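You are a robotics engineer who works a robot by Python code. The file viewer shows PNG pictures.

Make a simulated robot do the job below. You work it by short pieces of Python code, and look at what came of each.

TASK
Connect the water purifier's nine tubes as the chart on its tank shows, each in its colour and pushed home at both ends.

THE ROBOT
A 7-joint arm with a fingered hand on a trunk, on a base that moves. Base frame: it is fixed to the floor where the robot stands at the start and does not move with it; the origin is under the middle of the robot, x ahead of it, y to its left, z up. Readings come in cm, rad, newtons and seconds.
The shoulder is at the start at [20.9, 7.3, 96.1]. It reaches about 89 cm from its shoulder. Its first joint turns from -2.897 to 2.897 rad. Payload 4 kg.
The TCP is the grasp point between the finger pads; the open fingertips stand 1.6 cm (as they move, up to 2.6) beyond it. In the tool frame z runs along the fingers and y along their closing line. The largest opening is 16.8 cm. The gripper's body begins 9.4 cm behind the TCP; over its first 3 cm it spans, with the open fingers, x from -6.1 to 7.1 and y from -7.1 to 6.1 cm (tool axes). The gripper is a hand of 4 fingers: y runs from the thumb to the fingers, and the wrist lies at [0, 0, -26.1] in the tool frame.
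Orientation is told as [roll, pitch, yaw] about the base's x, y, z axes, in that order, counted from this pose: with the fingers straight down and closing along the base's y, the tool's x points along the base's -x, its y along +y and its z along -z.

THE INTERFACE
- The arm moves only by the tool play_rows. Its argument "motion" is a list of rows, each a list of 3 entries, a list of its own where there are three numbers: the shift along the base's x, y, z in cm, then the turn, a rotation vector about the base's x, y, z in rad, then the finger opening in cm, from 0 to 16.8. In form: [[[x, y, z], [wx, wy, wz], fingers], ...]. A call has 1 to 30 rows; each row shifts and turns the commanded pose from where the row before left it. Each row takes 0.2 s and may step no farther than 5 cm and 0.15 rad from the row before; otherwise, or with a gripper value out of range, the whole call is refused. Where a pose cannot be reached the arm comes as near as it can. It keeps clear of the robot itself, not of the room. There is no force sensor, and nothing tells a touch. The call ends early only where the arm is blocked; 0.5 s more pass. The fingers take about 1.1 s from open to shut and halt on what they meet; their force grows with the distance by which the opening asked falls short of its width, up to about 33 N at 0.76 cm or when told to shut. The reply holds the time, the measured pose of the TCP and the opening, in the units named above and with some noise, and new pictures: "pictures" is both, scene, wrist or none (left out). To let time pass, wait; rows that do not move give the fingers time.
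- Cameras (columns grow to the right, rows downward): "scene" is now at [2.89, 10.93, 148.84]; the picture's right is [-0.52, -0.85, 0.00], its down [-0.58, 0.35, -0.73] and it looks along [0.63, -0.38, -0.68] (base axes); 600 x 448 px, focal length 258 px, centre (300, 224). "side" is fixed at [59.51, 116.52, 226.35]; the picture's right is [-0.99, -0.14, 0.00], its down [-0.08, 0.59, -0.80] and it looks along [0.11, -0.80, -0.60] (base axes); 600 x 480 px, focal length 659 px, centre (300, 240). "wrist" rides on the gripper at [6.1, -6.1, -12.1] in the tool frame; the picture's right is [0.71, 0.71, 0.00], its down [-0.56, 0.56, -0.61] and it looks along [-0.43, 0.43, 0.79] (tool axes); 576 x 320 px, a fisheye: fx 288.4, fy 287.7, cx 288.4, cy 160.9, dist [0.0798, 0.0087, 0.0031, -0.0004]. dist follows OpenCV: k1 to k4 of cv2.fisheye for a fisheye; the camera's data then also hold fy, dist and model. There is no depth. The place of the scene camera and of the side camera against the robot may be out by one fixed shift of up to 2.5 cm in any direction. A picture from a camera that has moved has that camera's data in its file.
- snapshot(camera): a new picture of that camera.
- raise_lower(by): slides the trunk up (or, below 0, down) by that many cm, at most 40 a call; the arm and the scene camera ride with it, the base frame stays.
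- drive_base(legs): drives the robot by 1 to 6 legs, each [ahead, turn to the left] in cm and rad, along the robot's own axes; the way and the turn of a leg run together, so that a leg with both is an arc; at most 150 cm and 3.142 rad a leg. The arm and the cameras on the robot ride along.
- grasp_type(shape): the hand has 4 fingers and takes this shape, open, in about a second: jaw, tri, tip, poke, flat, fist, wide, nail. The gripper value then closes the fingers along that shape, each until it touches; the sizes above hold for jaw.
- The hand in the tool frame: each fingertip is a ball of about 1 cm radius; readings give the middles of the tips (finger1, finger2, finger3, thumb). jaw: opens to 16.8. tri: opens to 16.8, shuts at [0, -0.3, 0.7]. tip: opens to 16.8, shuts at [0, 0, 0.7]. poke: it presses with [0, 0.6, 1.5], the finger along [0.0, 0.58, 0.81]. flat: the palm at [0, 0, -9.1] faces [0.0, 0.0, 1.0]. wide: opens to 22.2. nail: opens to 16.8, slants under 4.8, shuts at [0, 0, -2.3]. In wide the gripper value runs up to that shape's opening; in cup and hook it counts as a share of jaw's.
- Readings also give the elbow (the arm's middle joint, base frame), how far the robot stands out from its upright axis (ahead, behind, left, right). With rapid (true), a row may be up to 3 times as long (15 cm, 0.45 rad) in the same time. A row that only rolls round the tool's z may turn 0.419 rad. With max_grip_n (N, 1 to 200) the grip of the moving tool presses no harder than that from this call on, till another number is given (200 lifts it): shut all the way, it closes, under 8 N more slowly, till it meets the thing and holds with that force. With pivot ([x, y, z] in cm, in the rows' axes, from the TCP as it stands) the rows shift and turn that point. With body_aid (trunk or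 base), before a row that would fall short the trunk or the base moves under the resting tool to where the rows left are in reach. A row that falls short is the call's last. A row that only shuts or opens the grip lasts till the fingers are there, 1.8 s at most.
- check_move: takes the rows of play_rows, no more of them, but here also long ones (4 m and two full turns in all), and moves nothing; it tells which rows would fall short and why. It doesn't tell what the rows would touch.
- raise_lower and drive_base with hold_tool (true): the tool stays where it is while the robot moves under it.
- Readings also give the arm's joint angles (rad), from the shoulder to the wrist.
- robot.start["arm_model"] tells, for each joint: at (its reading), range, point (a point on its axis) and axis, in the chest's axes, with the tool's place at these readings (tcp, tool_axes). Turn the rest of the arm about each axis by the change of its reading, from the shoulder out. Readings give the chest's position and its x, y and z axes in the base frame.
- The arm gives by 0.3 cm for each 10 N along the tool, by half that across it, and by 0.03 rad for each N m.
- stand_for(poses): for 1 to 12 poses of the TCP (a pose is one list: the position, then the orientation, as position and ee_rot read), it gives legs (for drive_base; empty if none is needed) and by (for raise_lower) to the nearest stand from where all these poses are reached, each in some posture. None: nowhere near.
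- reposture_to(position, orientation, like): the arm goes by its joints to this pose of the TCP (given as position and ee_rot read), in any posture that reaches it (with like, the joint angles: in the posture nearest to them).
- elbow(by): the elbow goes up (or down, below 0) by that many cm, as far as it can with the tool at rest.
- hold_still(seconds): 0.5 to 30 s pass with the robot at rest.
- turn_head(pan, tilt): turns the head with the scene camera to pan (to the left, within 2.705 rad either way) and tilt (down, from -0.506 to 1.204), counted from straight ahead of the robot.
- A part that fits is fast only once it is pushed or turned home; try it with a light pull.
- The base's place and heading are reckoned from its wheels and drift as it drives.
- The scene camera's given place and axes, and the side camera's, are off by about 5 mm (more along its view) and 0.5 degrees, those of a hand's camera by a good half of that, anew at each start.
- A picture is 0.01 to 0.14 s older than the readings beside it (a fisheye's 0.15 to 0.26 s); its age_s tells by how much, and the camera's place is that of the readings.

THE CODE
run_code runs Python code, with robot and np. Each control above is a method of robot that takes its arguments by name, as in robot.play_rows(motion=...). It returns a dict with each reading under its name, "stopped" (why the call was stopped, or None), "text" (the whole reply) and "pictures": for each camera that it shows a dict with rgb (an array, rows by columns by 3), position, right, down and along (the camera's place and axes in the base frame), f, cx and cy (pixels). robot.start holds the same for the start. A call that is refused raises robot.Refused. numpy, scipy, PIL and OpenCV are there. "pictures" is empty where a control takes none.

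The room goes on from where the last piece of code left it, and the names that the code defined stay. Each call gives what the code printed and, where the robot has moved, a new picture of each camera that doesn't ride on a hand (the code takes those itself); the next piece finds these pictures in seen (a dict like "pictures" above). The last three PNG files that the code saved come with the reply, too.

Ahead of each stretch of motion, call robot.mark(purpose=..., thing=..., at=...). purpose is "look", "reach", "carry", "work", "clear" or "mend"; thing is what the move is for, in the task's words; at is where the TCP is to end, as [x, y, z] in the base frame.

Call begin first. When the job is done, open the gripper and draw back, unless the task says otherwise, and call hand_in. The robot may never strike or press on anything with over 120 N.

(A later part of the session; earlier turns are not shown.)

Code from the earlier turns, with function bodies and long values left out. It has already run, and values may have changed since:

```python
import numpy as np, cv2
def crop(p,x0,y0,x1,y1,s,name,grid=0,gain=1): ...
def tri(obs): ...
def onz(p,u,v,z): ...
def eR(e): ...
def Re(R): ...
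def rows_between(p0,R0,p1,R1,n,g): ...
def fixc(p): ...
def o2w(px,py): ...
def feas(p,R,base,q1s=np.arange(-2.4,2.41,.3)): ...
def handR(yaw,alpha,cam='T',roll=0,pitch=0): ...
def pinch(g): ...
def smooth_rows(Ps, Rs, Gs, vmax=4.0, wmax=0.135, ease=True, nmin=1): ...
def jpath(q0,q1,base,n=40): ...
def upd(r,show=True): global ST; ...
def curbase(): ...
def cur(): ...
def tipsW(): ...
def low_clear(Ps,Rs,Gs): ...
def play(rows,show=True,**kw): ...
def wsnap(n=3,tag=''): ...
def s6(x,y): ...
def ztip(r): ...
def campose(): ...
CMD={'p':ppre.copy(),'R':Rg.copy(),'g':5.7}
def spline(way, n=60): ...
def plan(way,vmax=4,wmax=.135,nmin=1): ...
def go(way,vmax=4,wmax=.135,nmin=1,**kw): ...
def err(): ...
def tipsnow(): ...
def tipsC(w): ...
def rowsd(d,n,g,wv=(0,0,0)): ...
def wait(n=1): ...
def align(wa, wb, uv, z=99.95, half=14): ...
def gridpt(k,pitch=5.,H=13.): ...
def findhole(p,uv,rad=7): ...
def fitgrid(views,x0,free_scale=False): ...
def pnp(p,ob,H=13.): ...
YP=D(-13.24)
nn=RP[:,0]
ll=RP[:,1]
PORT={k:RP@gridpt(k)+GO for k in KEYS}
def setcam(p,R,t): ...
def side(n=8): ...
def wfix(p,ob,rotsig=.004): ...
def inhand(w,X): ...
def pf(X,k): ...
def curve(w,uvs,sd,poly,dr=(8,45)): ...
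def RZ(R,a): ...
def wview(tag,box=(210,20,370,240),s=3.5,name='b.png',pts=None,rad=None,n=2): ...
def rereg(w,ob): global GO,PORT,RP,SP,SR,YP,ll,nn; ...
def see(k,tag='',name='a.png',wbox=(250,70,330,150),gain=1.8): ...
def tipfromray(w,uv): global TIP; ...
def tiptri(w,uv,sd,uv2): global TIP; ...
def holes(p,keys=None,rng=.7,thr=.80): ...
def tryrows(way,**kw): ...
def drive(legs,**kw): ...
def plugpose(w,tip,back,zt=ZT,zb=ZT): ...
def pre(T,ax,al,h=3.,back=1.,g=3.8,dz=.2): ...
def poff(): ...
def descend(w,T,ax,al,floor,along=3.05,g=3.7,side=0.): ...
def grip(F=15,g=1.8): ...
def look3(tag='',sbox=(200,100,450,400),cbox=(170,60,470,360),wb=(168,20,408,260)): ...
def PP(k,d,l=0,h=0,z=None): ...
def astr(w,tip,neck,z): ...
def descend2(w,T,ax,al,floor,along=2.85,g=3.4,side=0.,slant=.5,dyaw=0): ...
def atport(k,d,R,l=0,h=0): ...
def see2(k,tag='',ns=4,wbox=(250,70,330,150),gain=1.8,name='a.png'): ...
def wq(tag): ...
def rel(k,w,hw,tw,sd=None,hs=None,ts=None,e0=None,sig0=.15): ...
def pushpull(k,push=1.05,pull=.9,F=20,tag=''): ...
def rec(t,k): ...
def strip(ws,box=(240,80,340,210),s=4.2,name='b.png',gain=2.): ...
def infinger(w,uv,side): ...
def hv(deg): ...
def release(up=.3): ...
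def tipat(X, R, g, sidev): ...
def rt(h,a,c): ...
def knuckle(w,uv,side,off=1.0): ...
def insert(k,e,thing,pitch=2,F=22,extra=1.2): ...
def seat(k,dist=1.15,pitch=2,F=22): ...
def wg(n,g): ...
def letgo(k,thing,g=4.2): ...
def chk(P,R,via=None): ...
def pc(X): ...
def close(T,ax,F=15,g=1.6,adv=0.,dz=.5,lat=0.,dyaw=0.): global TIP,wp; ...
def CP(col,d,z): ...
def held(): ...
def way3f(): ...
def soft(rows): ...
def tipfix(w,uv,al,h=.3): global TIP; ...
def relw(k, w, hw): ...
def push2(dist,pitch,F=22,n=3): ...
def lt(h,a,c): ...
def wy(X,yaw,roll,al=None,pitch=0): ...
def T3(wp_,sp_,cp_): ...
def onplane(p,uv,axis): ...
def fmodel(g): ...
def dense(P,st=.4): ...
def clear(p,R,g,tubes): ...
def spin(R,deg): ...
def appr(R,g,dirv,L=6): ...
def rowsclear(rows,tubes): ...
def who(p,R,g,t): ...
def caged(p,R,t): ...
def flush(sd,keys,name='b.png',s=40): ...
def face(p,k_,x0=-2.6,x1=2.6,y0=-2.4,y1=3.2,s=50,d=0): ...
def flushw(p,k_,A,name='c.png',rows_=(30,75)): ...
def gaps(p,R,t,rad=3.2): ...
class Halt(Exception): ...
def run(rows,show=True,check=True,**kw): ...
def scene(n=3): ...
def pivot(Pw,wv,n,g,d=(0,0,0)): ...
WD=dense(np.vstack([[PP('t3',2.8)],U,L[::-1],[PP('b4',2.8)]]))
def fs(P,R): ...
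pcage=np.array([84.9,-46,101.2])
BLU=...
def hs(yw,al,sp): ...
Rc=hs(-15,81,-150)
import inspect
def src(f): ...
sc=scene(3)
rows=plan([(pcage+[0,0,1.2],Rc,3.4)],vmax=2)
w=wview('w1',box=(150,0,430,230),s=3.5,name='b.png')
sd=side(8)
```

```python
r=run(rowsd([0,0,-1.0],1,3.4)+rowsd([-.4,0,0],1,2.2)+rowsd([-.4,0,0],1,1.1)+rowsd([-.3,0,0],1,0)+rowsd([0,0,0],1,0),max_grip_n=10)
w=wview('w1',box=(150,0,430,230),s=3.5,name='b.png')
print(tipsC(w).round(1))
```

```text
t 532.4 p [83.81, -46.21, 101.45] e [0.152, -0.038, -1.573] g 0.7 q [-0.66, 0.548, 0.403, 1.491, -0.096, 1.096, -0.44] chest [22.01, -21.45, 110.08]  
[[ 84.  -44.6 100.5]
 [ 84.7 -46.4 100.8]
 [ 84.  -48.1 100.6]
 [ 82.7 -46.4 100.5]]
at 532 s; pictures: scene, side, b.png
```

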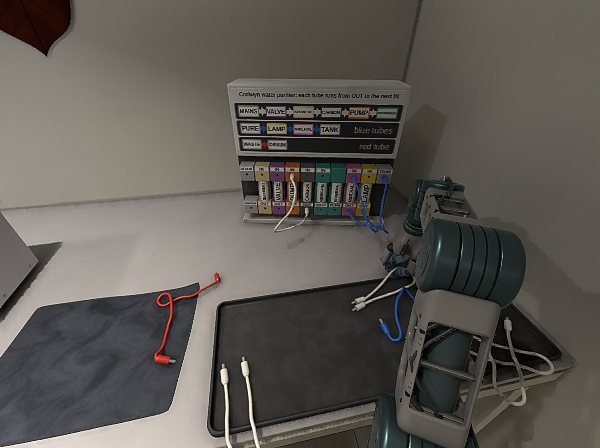

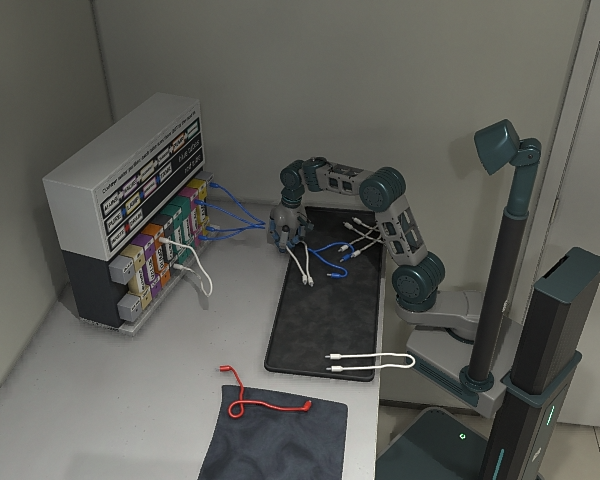

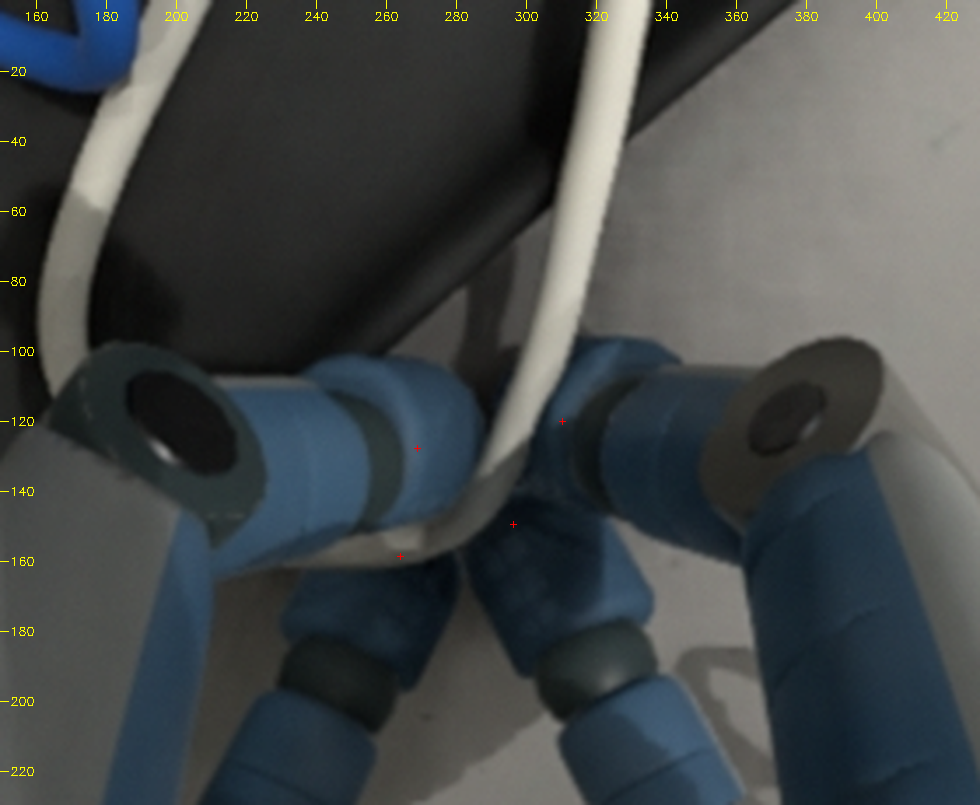

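```python
b=curbase(); qs=np.arange(-2.4,2.41,.3)
print(b, CMD['p'])
way=[(np.array([84.3,-44.5,105.5]),hs(-15,79,-146),0),(np.array([83.5,-38,111]),hs(-10,72,-120),0),(np.array([82,-29,116]),hs(0,62,-80),0)]
rows=plan(way,vmax=2.5,wmax=.13)
print(len(rows),rowsclear(rows,{'blu':BLU,'wd':dense(WD)}))
print(robot.check_move(motion=rows[:30])['text'][:300])
for P,R in [(CP(1.8,28,110),hs(0,50,-10)),(CP(1.8,19,104),hs(0,50,-10)),(CP(1.8,19,101),hs(0,50,-10)),(CP(1.8,19,101),hs(-14,45,-30)),(CP(1.8,19,101),hs(10,60,0))]:
    print(P.round(1),fs(P,R))
```

```text
[22.01, -21.45, np.float64(-0.6416410737376166), 110.08] [ 83.8 -46.  101.4]
11 {'blu': 0.5, 'wd': 22.8, 'tab': 1.0, 'face': 18.5}
every row is in reach
fingertips at the last pose, as now bent (base frame): [[83.6, -28.3, 115.9], [82.6, -29.8, 115.5], [81.0, -30.3, 114.6], [81.6, -28.2, 115.1]]
[ 87.9  -7.7 110. ] -2.4:0.46 -2.1:0.76 -1.8:0.92 -1.5:0.74 -1.2:0.64 -0.9:0.64 -0.6:0.73 -0.3:0.86 -0.0:0.79 0.3:0.57
[ 96.7  -9.8 104. ] -2.1:0.53 -1.8:0.97 -1.5:1.03 -1.2:0.88 -0.9:0.84 -0.6:0.91 -0.3:1.05 -0.0:0.87
[ 96.7  -9.8 101. ] -2.1:0.62 -1.8:1.03 -1.5:0.98 -1.2:0.83 -0.9:0.79 -0.6:0.86 -0.3:1.03 -0.0:0.94 0.3:0.39
[ 96.7  -9.8 101. ] -2.1:0.73 -1.8:1.06 -1.5:0.94 -1.2:0.82 -0.9:0.81 -0.6:0.85 -0.3:0.77 -0.0:0.67
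[ 96.7  -9.8 101. ] -1.8:0.63 -1.5:0.99 -1.2:1.07 -0.9:1.00 -0.6:1.05 -0.3:1.05 -0.0:0.73
at 532 s; pictures: scene, side
```

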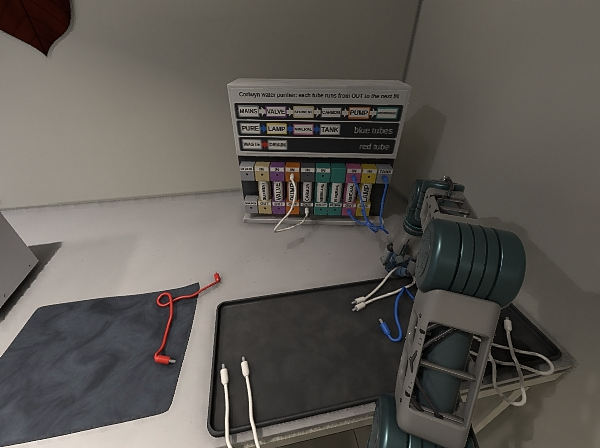

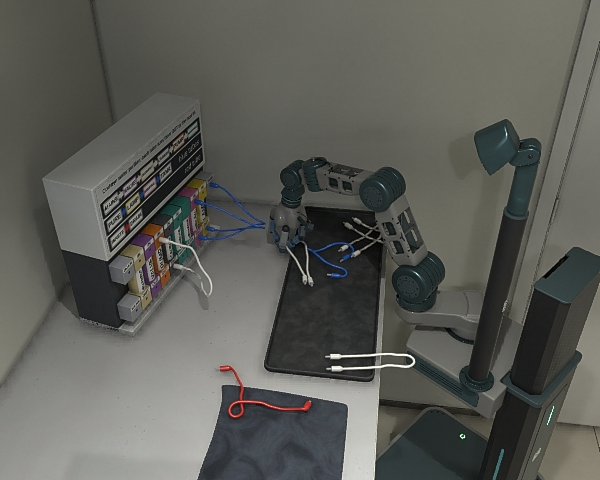

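```python
way=[(np.array([84.2,-45.7,105.5]),hs(-15,80,-149),0),(np.array([83.3,-42.5,112]),hs(-12,75,-135),0)]
robot.mark(purpose='carry',thing='white tube',at=[float(x) for x in CP(1.8,19,102)])
r=go(way,vmax=2.2,wmax=.1)
sd=side(8)
crop(sd,230,180,370,310,6,'c.png',gain=1.3)
w=wview('w1',box=(0,0,576,320),s=1.8,name='b.png')
sc=scene(3)
crop(sc,320,200,460,350,5,'a.png',gain=1.3)
```

```text
t 534.3 p [83.39, -42.72, 111.91] e [0.264, -0.001, -1.779] g 0.71 q [-0.658, 0.531, 0.185, 1.443, -0.253, 1.248, -0.056] chest [21.98, -21.46, 110.08]
at 535 s; pictures: scene, side, c.png, b.png, a.png
```

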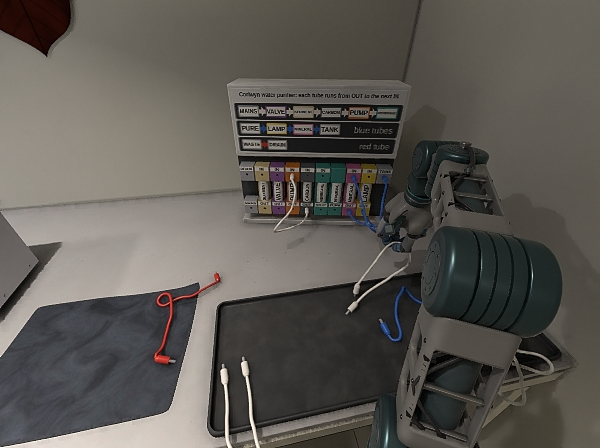

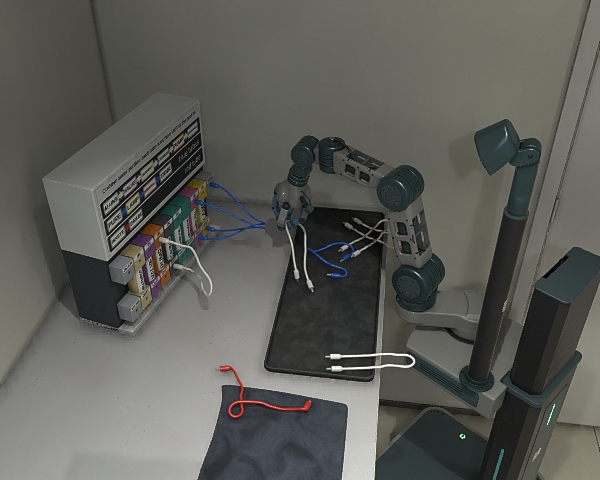

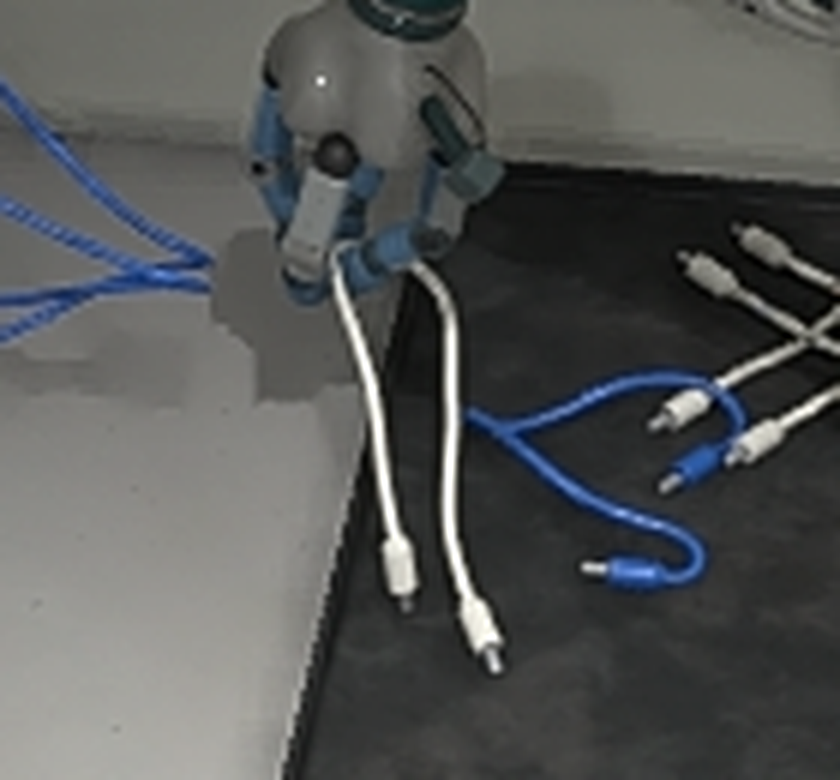

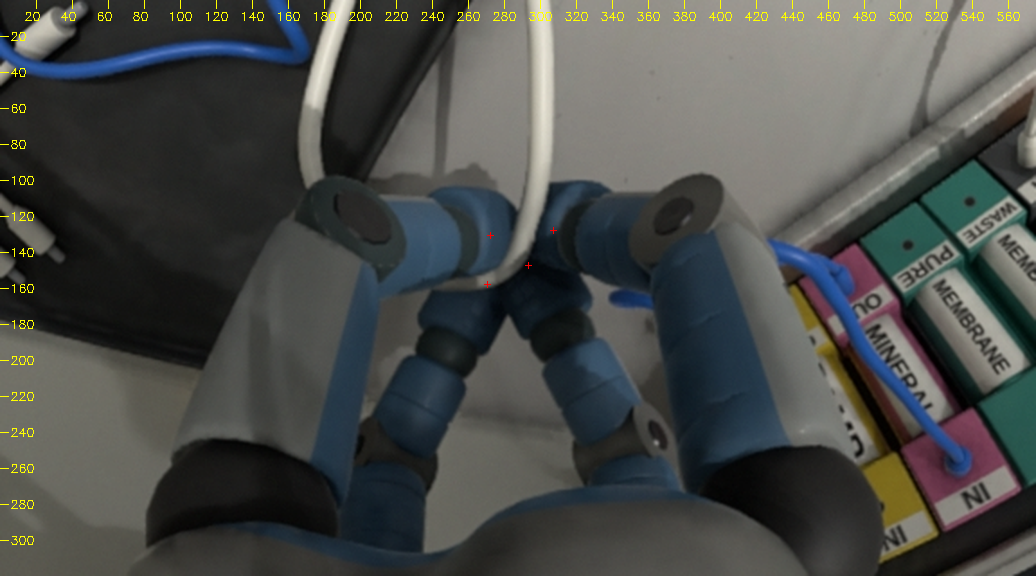

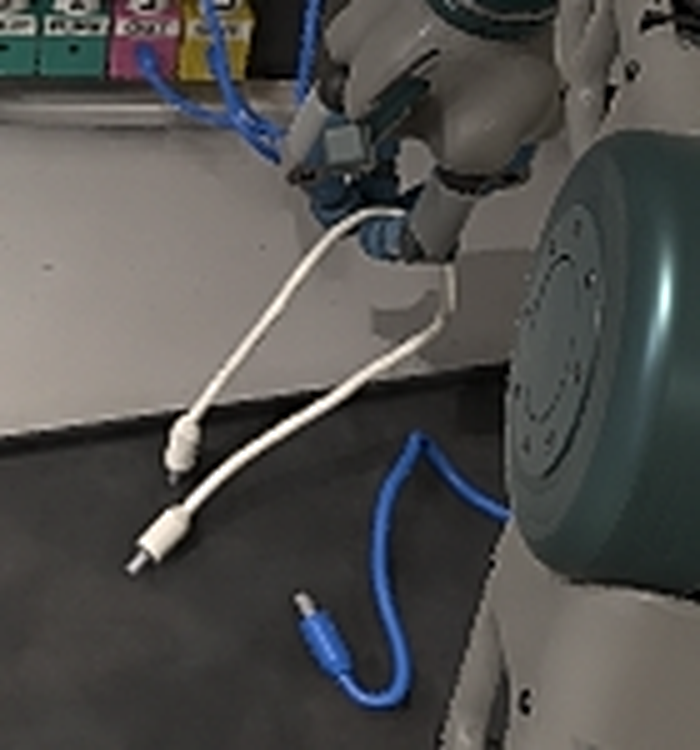

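```python
way=[(np.array([82.5,-35,116.5]),hs(-6,67,-108),0),(np.array([82,-21,117]),hs(0,56,-58),0),(np.array([82,-6,113]),hs(0,47,-15),0)]
rows=plan(way,vmax=3,wmax=.13)
print(len(rows),rowsclear(rows,{'blu':BLU,'wd':dense(WD)}))
r=run(rows)
sd=side(8)
crop(sd,150,200,330,370,5,'c.png',gain=1.3)
w=wview('w1',box=(0,0,576,320),s=1.8,name='b.png')
sc=scene(3)
crop(sc,200,150,380,320,5,'a.png',gain=1.3)
```

```text
17 {'blu': 3.6, 'wd': 17.1, 'tab': 11.4, 'face': 20.5}
t 538.5 p [81.91, -6.36, 112.83] e [-0.432, 0.635, 2.476] g 0.71 q [-1.464, 0.508, -0.195, 2.051, 0.255, 0.548, 2.192] chest [21.99, -21.42, 110.05]
at 541 s; pictures: scene, side, c.png, b.png, a.png
```

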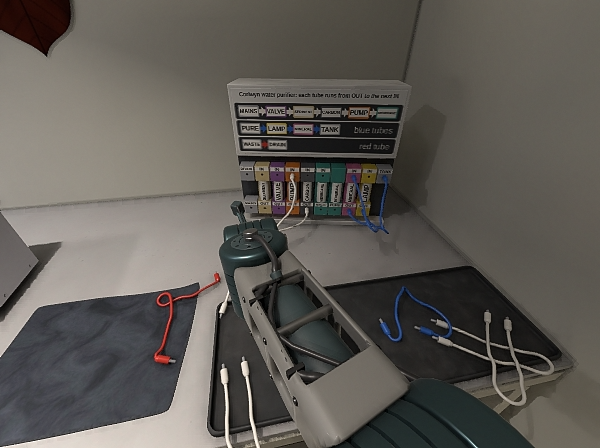

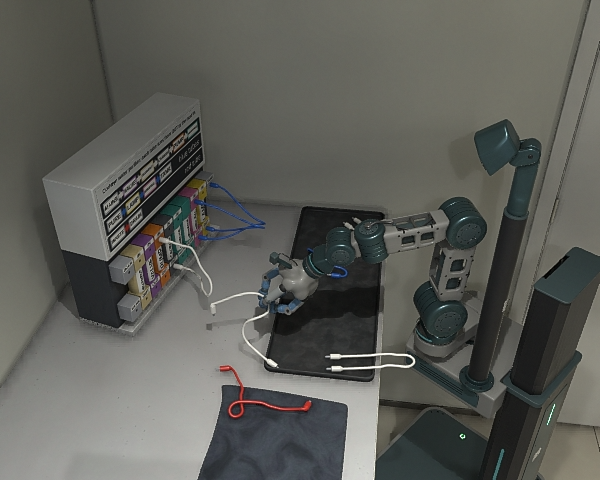

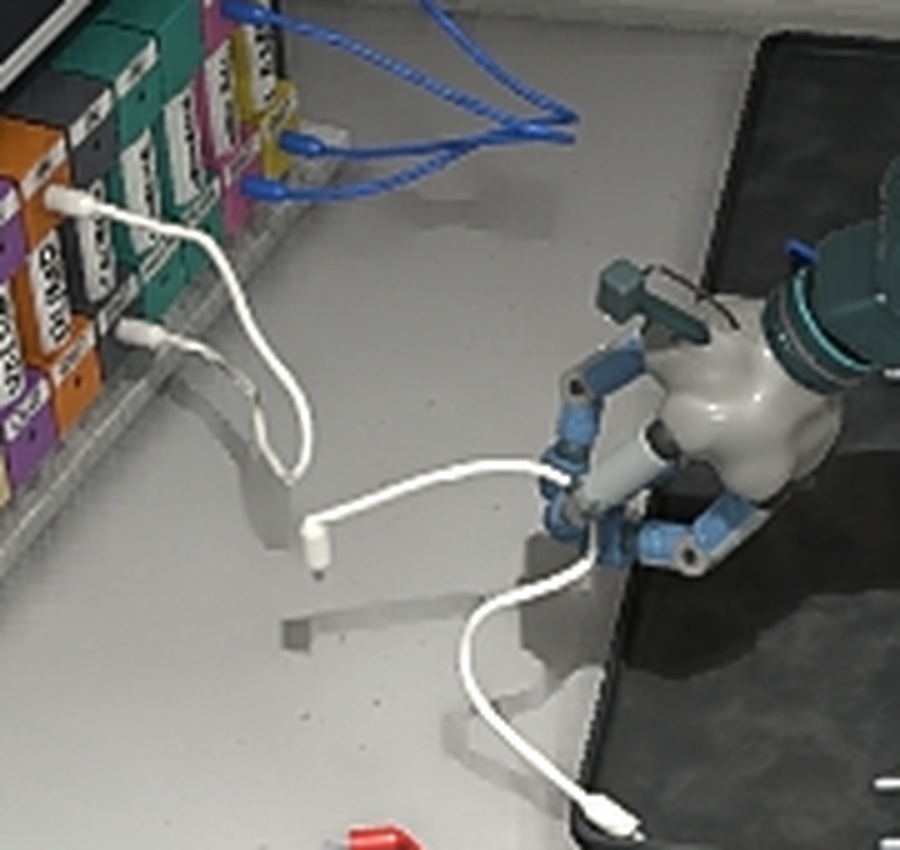

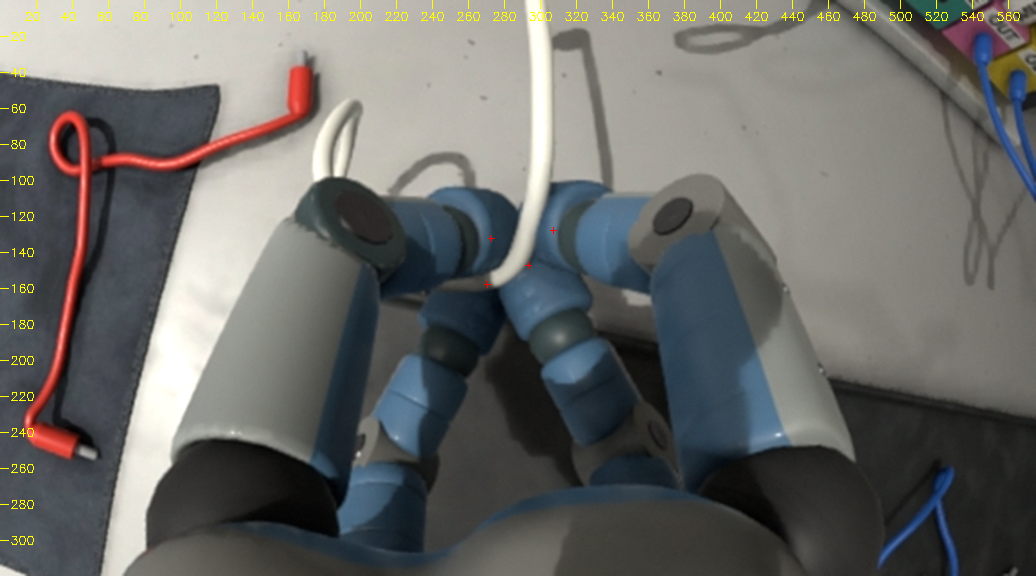

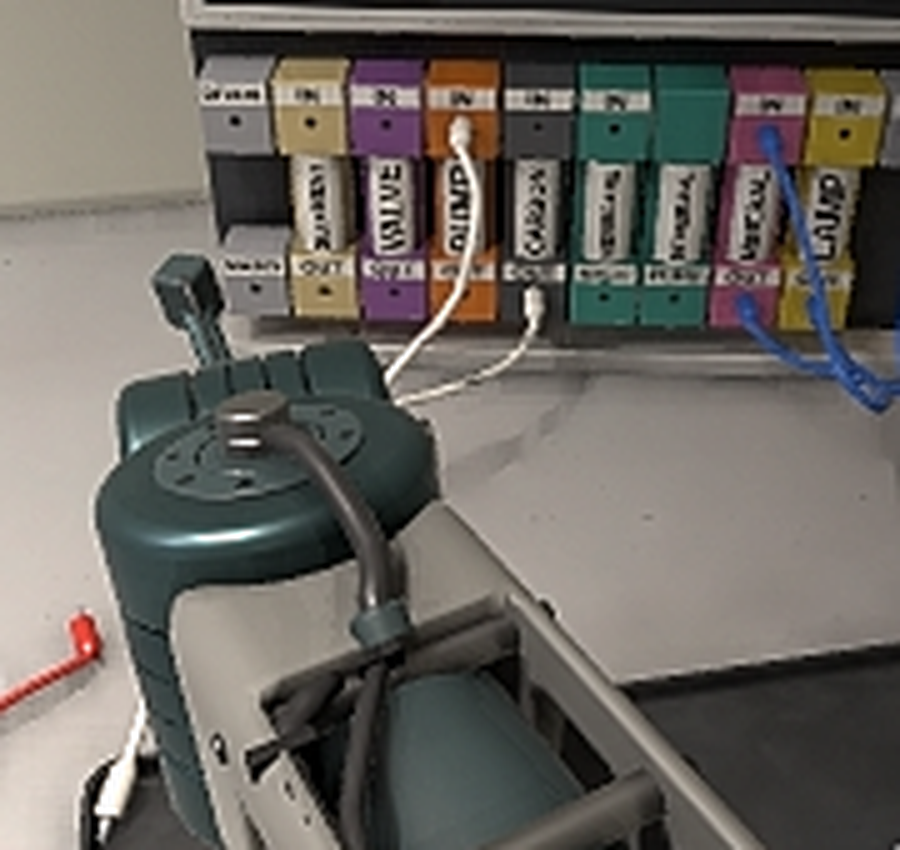

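```python
sd=side(12)
crop(sd,195,280,295,380,9,'c.png',grid=10,gain=1.3)
crop(sc,205,280,245,330,14,'a.png',grid=10,gain=1.3)
crop(w,150,0,360,180,5,'b.png',grid=20,gain=1.2)
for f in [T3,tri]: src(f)
```

```text
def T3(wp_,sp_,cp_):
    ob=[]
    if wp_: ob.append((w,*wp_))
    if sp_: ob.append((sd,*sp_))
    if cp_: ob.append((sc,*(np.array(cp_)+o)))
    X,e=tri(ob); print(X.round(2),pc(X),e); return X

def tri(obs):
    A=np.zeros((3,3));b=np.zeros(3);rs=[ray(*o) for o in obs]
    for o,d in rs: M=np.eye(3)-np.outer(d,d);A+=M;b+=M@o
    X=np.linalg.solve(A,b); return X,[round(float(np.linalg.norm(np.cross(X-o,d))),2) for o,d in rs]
at 541 s; pictures: c.png, a.png, b.png
```

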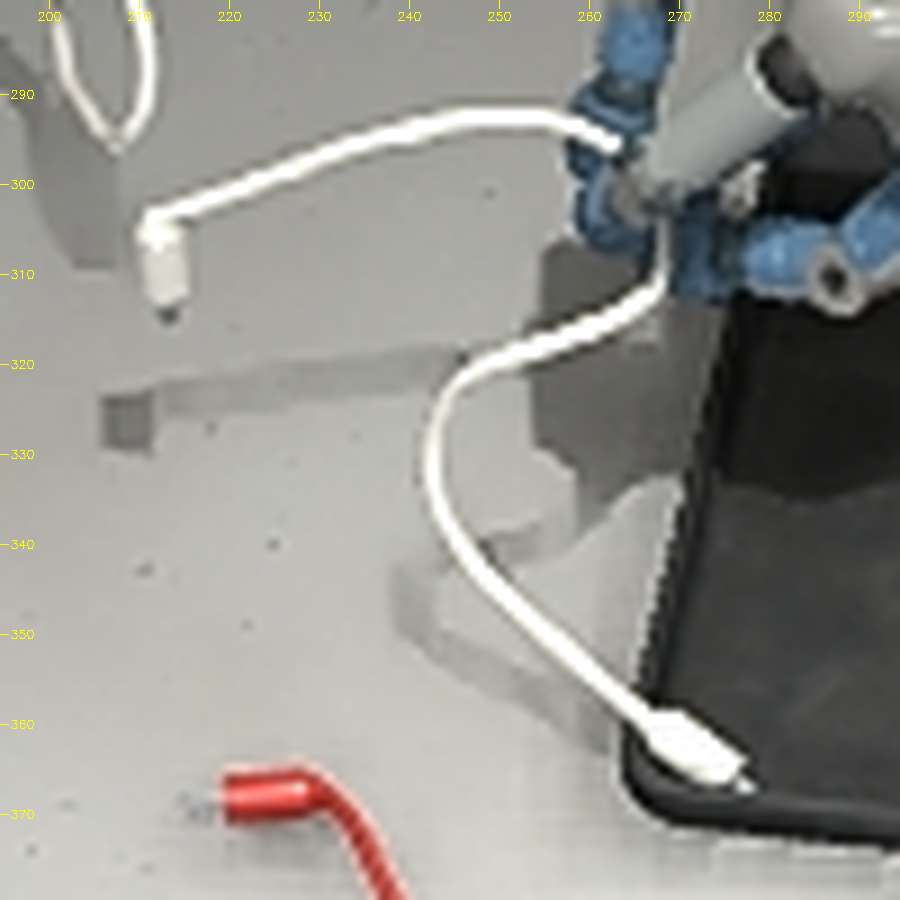

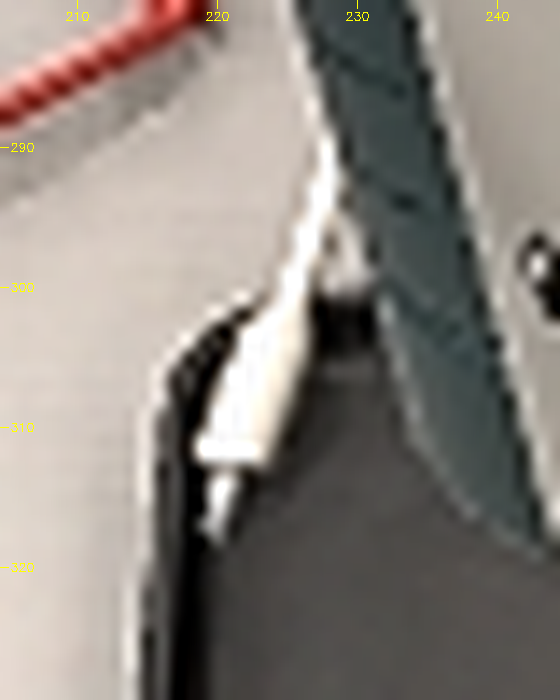

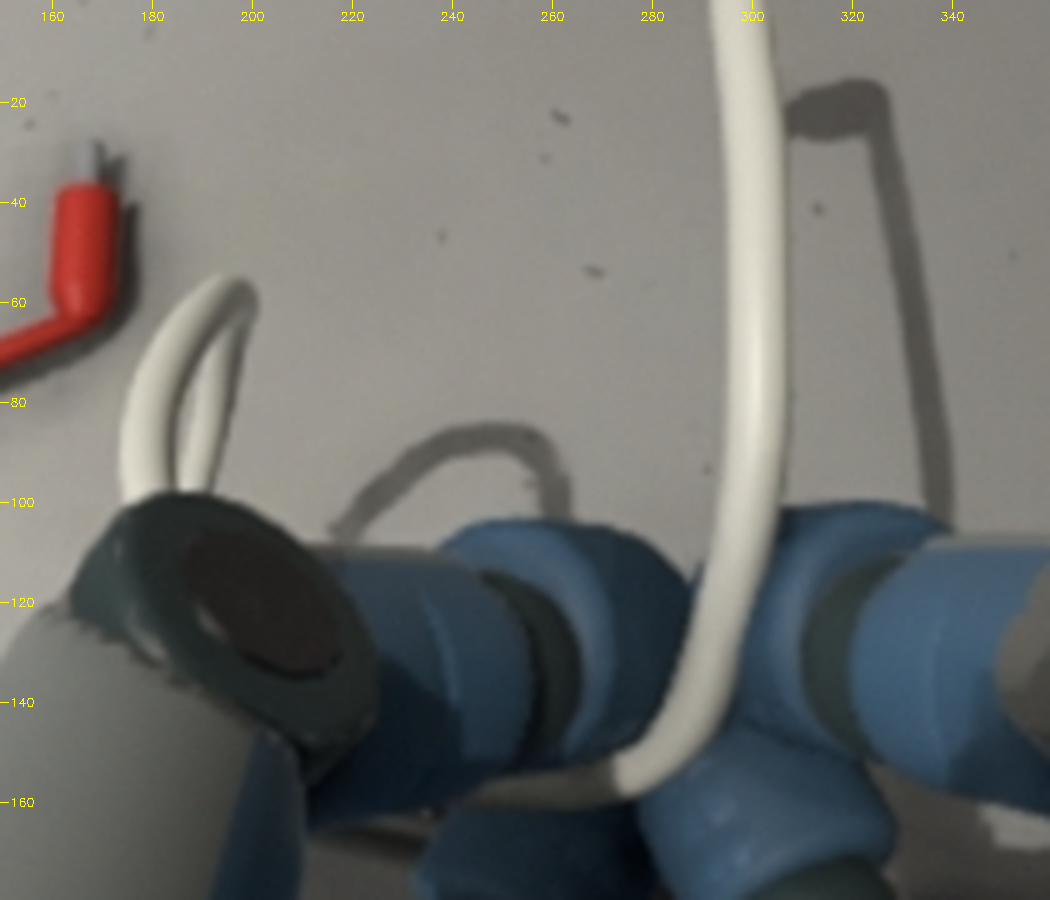

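```python
print(curve(w,[(285,150),(296,120),(301,80),(300,40),(297,2)],sd,[(264,296),(256,293),(248,292.5),(238,294.5),(226,298.5),(212,303.5)],dr=(8,35)).round(1))
print(curve(w,[(178,98),(180,78),(188,64),(197,58),(196,72),(191,90)],sd,[(268,304),(267.5,311),(258,317),(247,321),(243,328),(244,337),(250,345),(267,359)],dr=(8,45)).round(1))
Xb,e=tri([(sd,277.5,366.8),(sc,219.7,317.5)]); print('Btip',Xb.round(1),e)
Xn,e=tri([(sd,267,359.5),(sc,225,301.5)]); print('Bneck',Xn.round(1),e)
# shadows
for nm,u,v in [('A neck',324,19),('A sleeve end',306,24),('leg',337,100)]: print(nm,onz(w,u,v,99.1).round(1))
print(onz(sd,209,323,99.1).round(1),onz(sd,208.5,329.5,99.1).round(1))
for z in (105,107,109,111): print(z,onz(sd,211.5,304,z).round(1),onz(sd,213.3,315,z-1.5).round(1))
# light direction from the Wd apex and fingertips
print(onz(sd,205,309,99.1).round(1))
```

```text
[[ 81.6  -6.  114.3]
 [ 83.1  -6.2 114.3]
 [ 84.8  -6.  115.2]
 [ 86.6  -5.5 115.6]
 [ 88.8  -5.  115.2]]
[[ 83.3  -0.2 112.7]
 [ 84.6   0.2 112.1]
 [ 87.    1.  108. ]
 [ 87.3   0.3 108.8]
 [ 87.1   0.7 106.4]
 [ 86.1   1.  104.7]]
Btip [77.8  4.2 99.9] [0.36, 0.36]
Bneck [ 80.9   3.  101.2] [0.01, 0.01]
A neck [99.6 -9.7 99.1]
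A sleeve end [98.2 -7.8 99.1]
leg [ 90.3 -12.7  99.1]
[ 99.3 -10.1  99.1] [98.8 -7.7 99.1]
105 [ 98.4 -11.5 105. ] [ 97.4  -8.8 103.5]
107 [ 97.7  -9.3 107. ] [ 96.8  -6.8 105.5]
109 [ 97.1  -7.2 109. ] [ 96.1  -4.7 107.5]
111 [ 96.4  -5.  111. ] [ 95.5  -2.6 109.5]
[101.7 -15.5  99.1]
at 541 s; pictures: none, as the robot has not moved
```

```python
way=[(np.array([83.5,-9,117]),hs(-4,47,-15),0),(np.array([87.5,-19,118]),hs(-15,47,-15),0),(np.array([89.5,-28,117]),hs(-25,47,-15),0)]
rows=plan(way,vmax=3,wmax=.1)
print(len(rows),rowsclear(rows,{'blu':BLU,'wd':dense(WD)}))
robot.mark(purpose='mend',thing='white tube (lay it out with its plugs forward)',at=[75,-27,102])
r=run(rows)
sd=side(12)
crop(sd,190,210,320,340,7,'c.png',grid=10,gain=1.3)
w=wview('w1',box=(0,0,576,320),s=1.8,name='b.png')
sc=scene(3)
crop(sc,250,170,380,300,7,'a.png',grid=10,gain=1.3)
```

```text
10 {'blu': 10.2, 'wd': 14.7, 'tab': 12.4, 'face': 19.7}
t 543.3 p [89.48, -28.18, 117.16] e [-0.436, 0.632, 2.043] g 0.66 q [-1.161, 0.564, 0.005, 1.695, 0.346, 0.702, 2.157] chest [22.0, -21.44, 110.05]
at 545 s; pictures: scene, side, c.png, b.png, a.png
```

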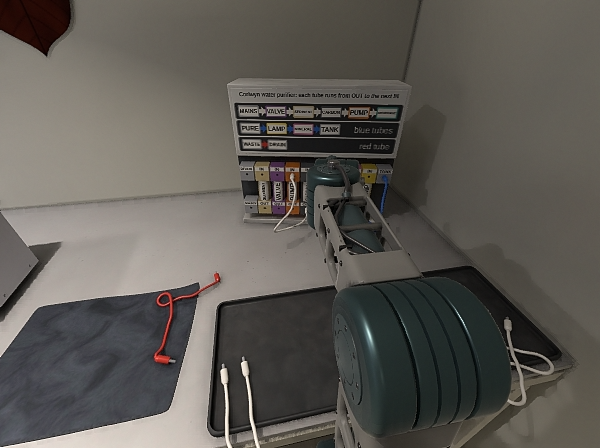

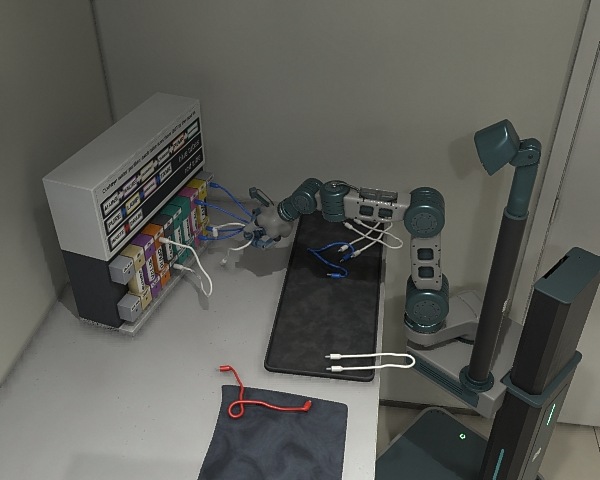

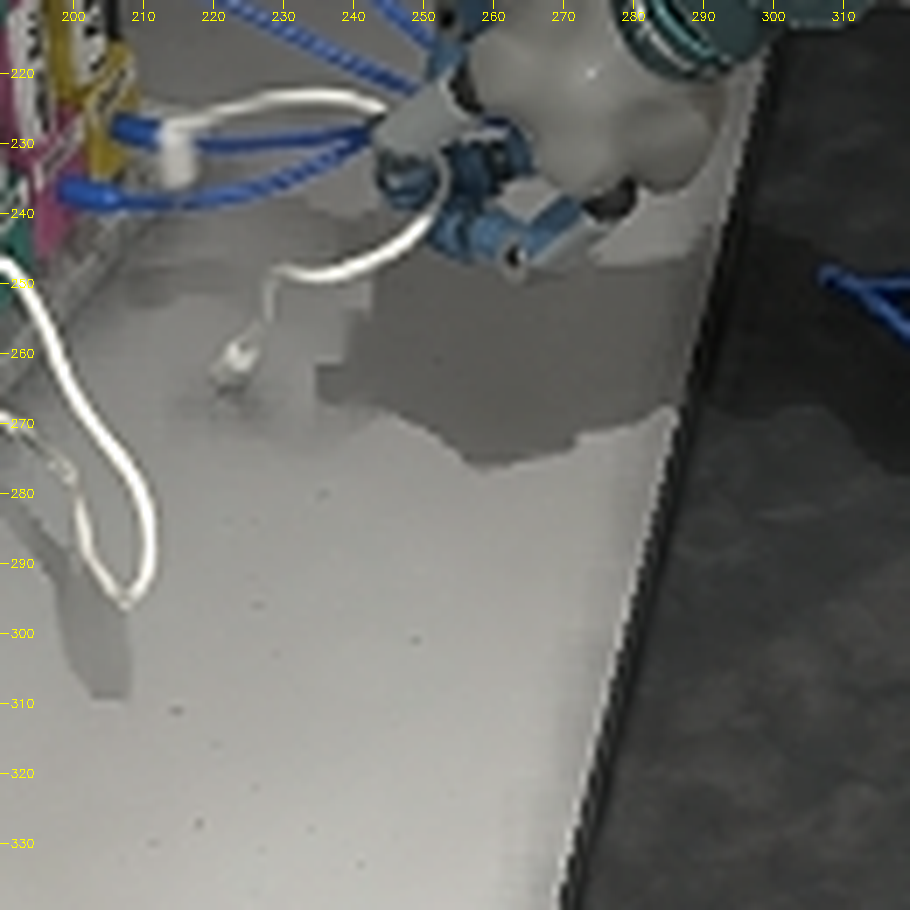

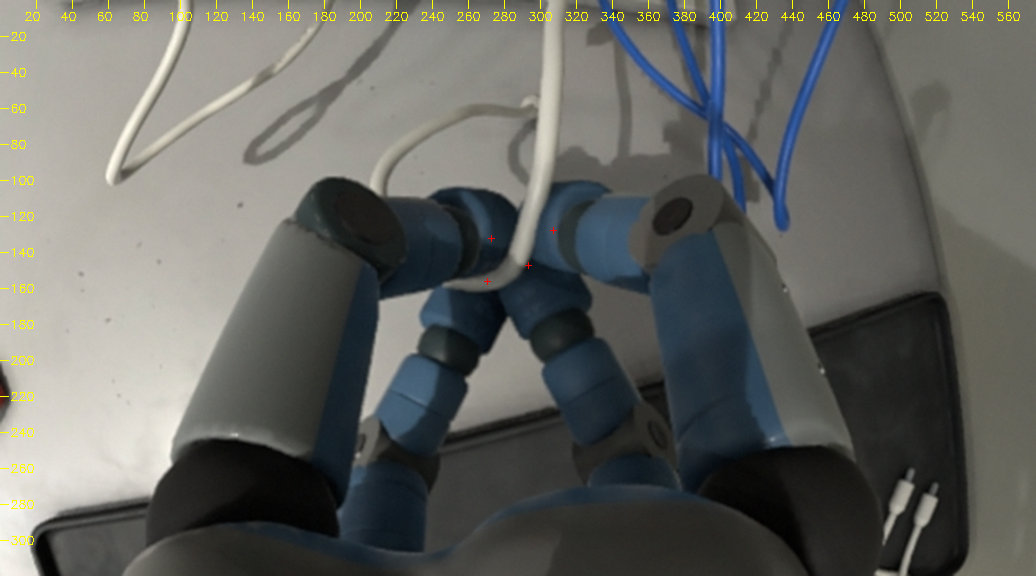

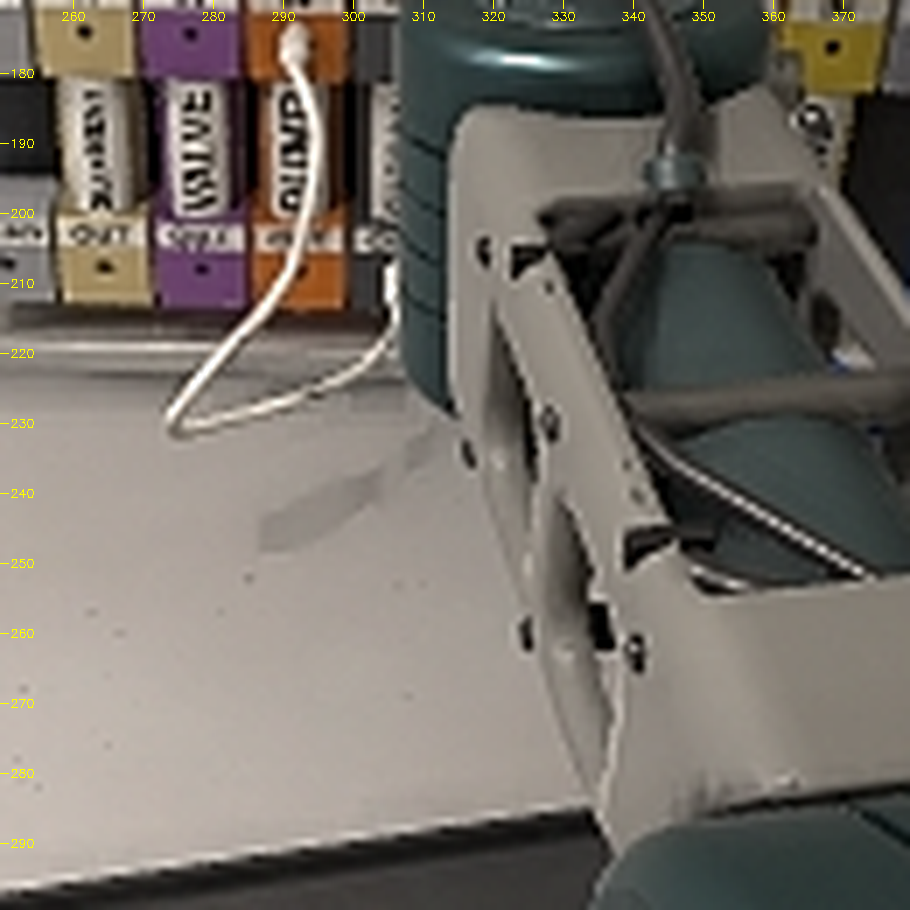

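```python
crop(w,190,0,370,120,5.5,'b.png',grid=20,gain=1.2)
crop(sd,205,215,265,275,15,'c.png',grid=5,gain=1.2)
print(curve(w,[(285,150),(298,120),(303,80),(306,40),(308,2)],sd,[(250,229),(244,225),(236,223),(228,223.5),(220,226),(214,228.5)],dr=(8,35)).round(1))
print(curve(w,[(210,102),(218,84),(235,71),(255,62),(275,61),(292,60)],sd,[(253,234),(252,240),(247,245),(238,248.5),(229,248.5),(227.5,255),(224,260)],dr=(8,45)).round(1))
```

```text
[[ 89.5 -27.6 119.2]
 [ 90.8 -28.7 118.5]
 [ 92.5 -29.2 119.2]
 [ 94.5 -29.9 119.1]
 [ 97.5 -31.2 117.8]]
[[ 93.7 -24.7 114.2]
 [ 95.  -25.5 113.5]
 [ 97.1 -27.  109.8]
 [ 97.  -28.5 111.1]
 [ 97.5 -30.4 109.6]
 [ 97.9 -32.3 108.1]]
at 545 s; pictures: b.png, c.png
```

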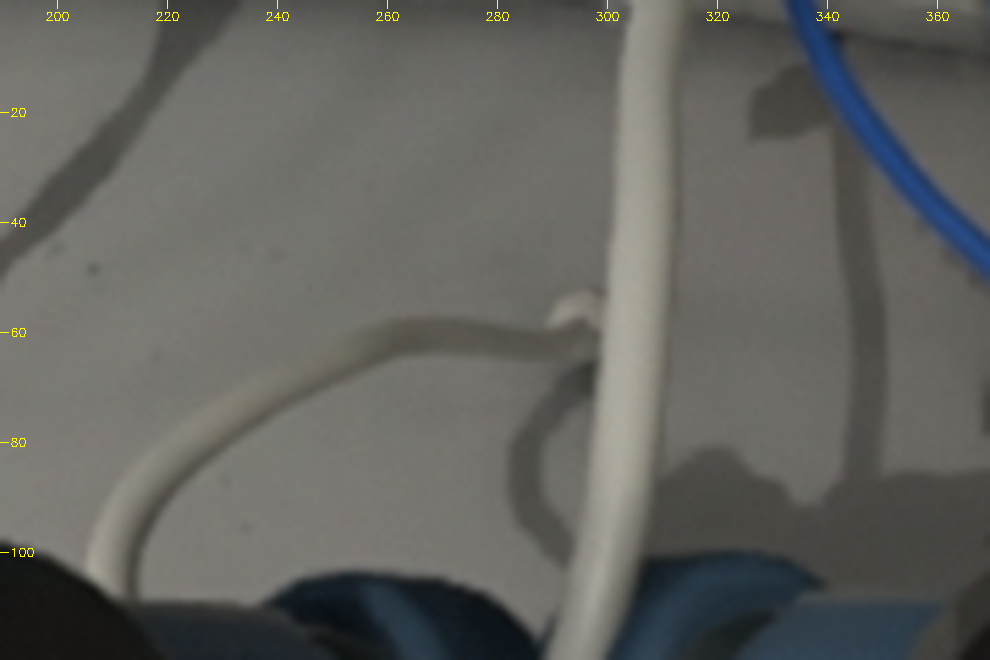

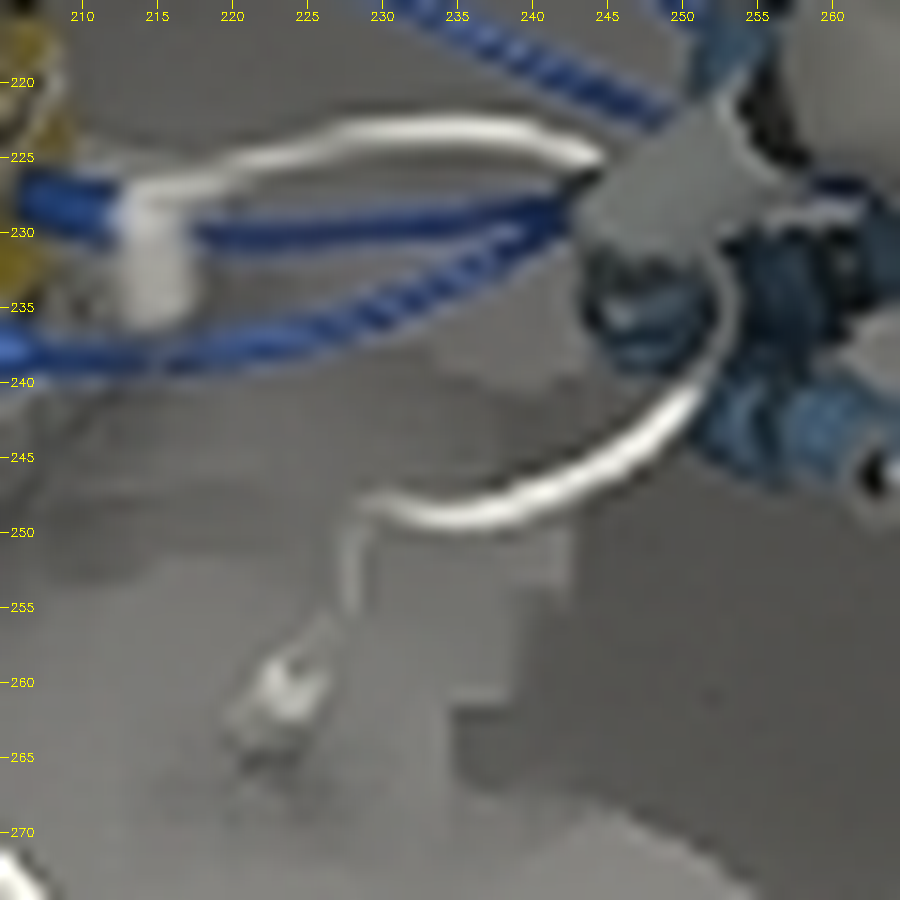

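```python
way=[(np.array([85,-28,113.3]),hs(-28,48,-15),0),(np.array([79.5,-27.5,107.5]),hs(-32,52,-15),0),(np.array([76,-27,104]),hs(-33,58,-15),0)]
rows=plan(way,vmax=2.2,wmax=.1)
print(len(rows),rowsclear(rows,{'blu':BLU,'wd':dense(WD)}))
r=run(rows)
sd=side(12)
crop(sd,215,215,325,315,8,'c.png',grid=10,gain=1.3)
w=wview('w1',box=(0,0,576,320),s=1.8,name='b.png')
sc=scene(3)
crop(sc,270,200,400,330,7,'a.png',grid=10,gain=1.3)
```

```text
10 {'blu': 10.0, 'wd': 16.3, 'tab': 2.9, 'face': 20.1}
t 547.8 p [75.95, -27.32, 103.9] e [-0.296, 0.48, 1.969] g 0.66 q [-1.292, 0.75, -0.206, 2.281, 0.293, 0.543, 2.351] chest [21.99, -21.42, 110.07]
at 548 s; pictures: scene, side, c.png, b.png, a.png
```

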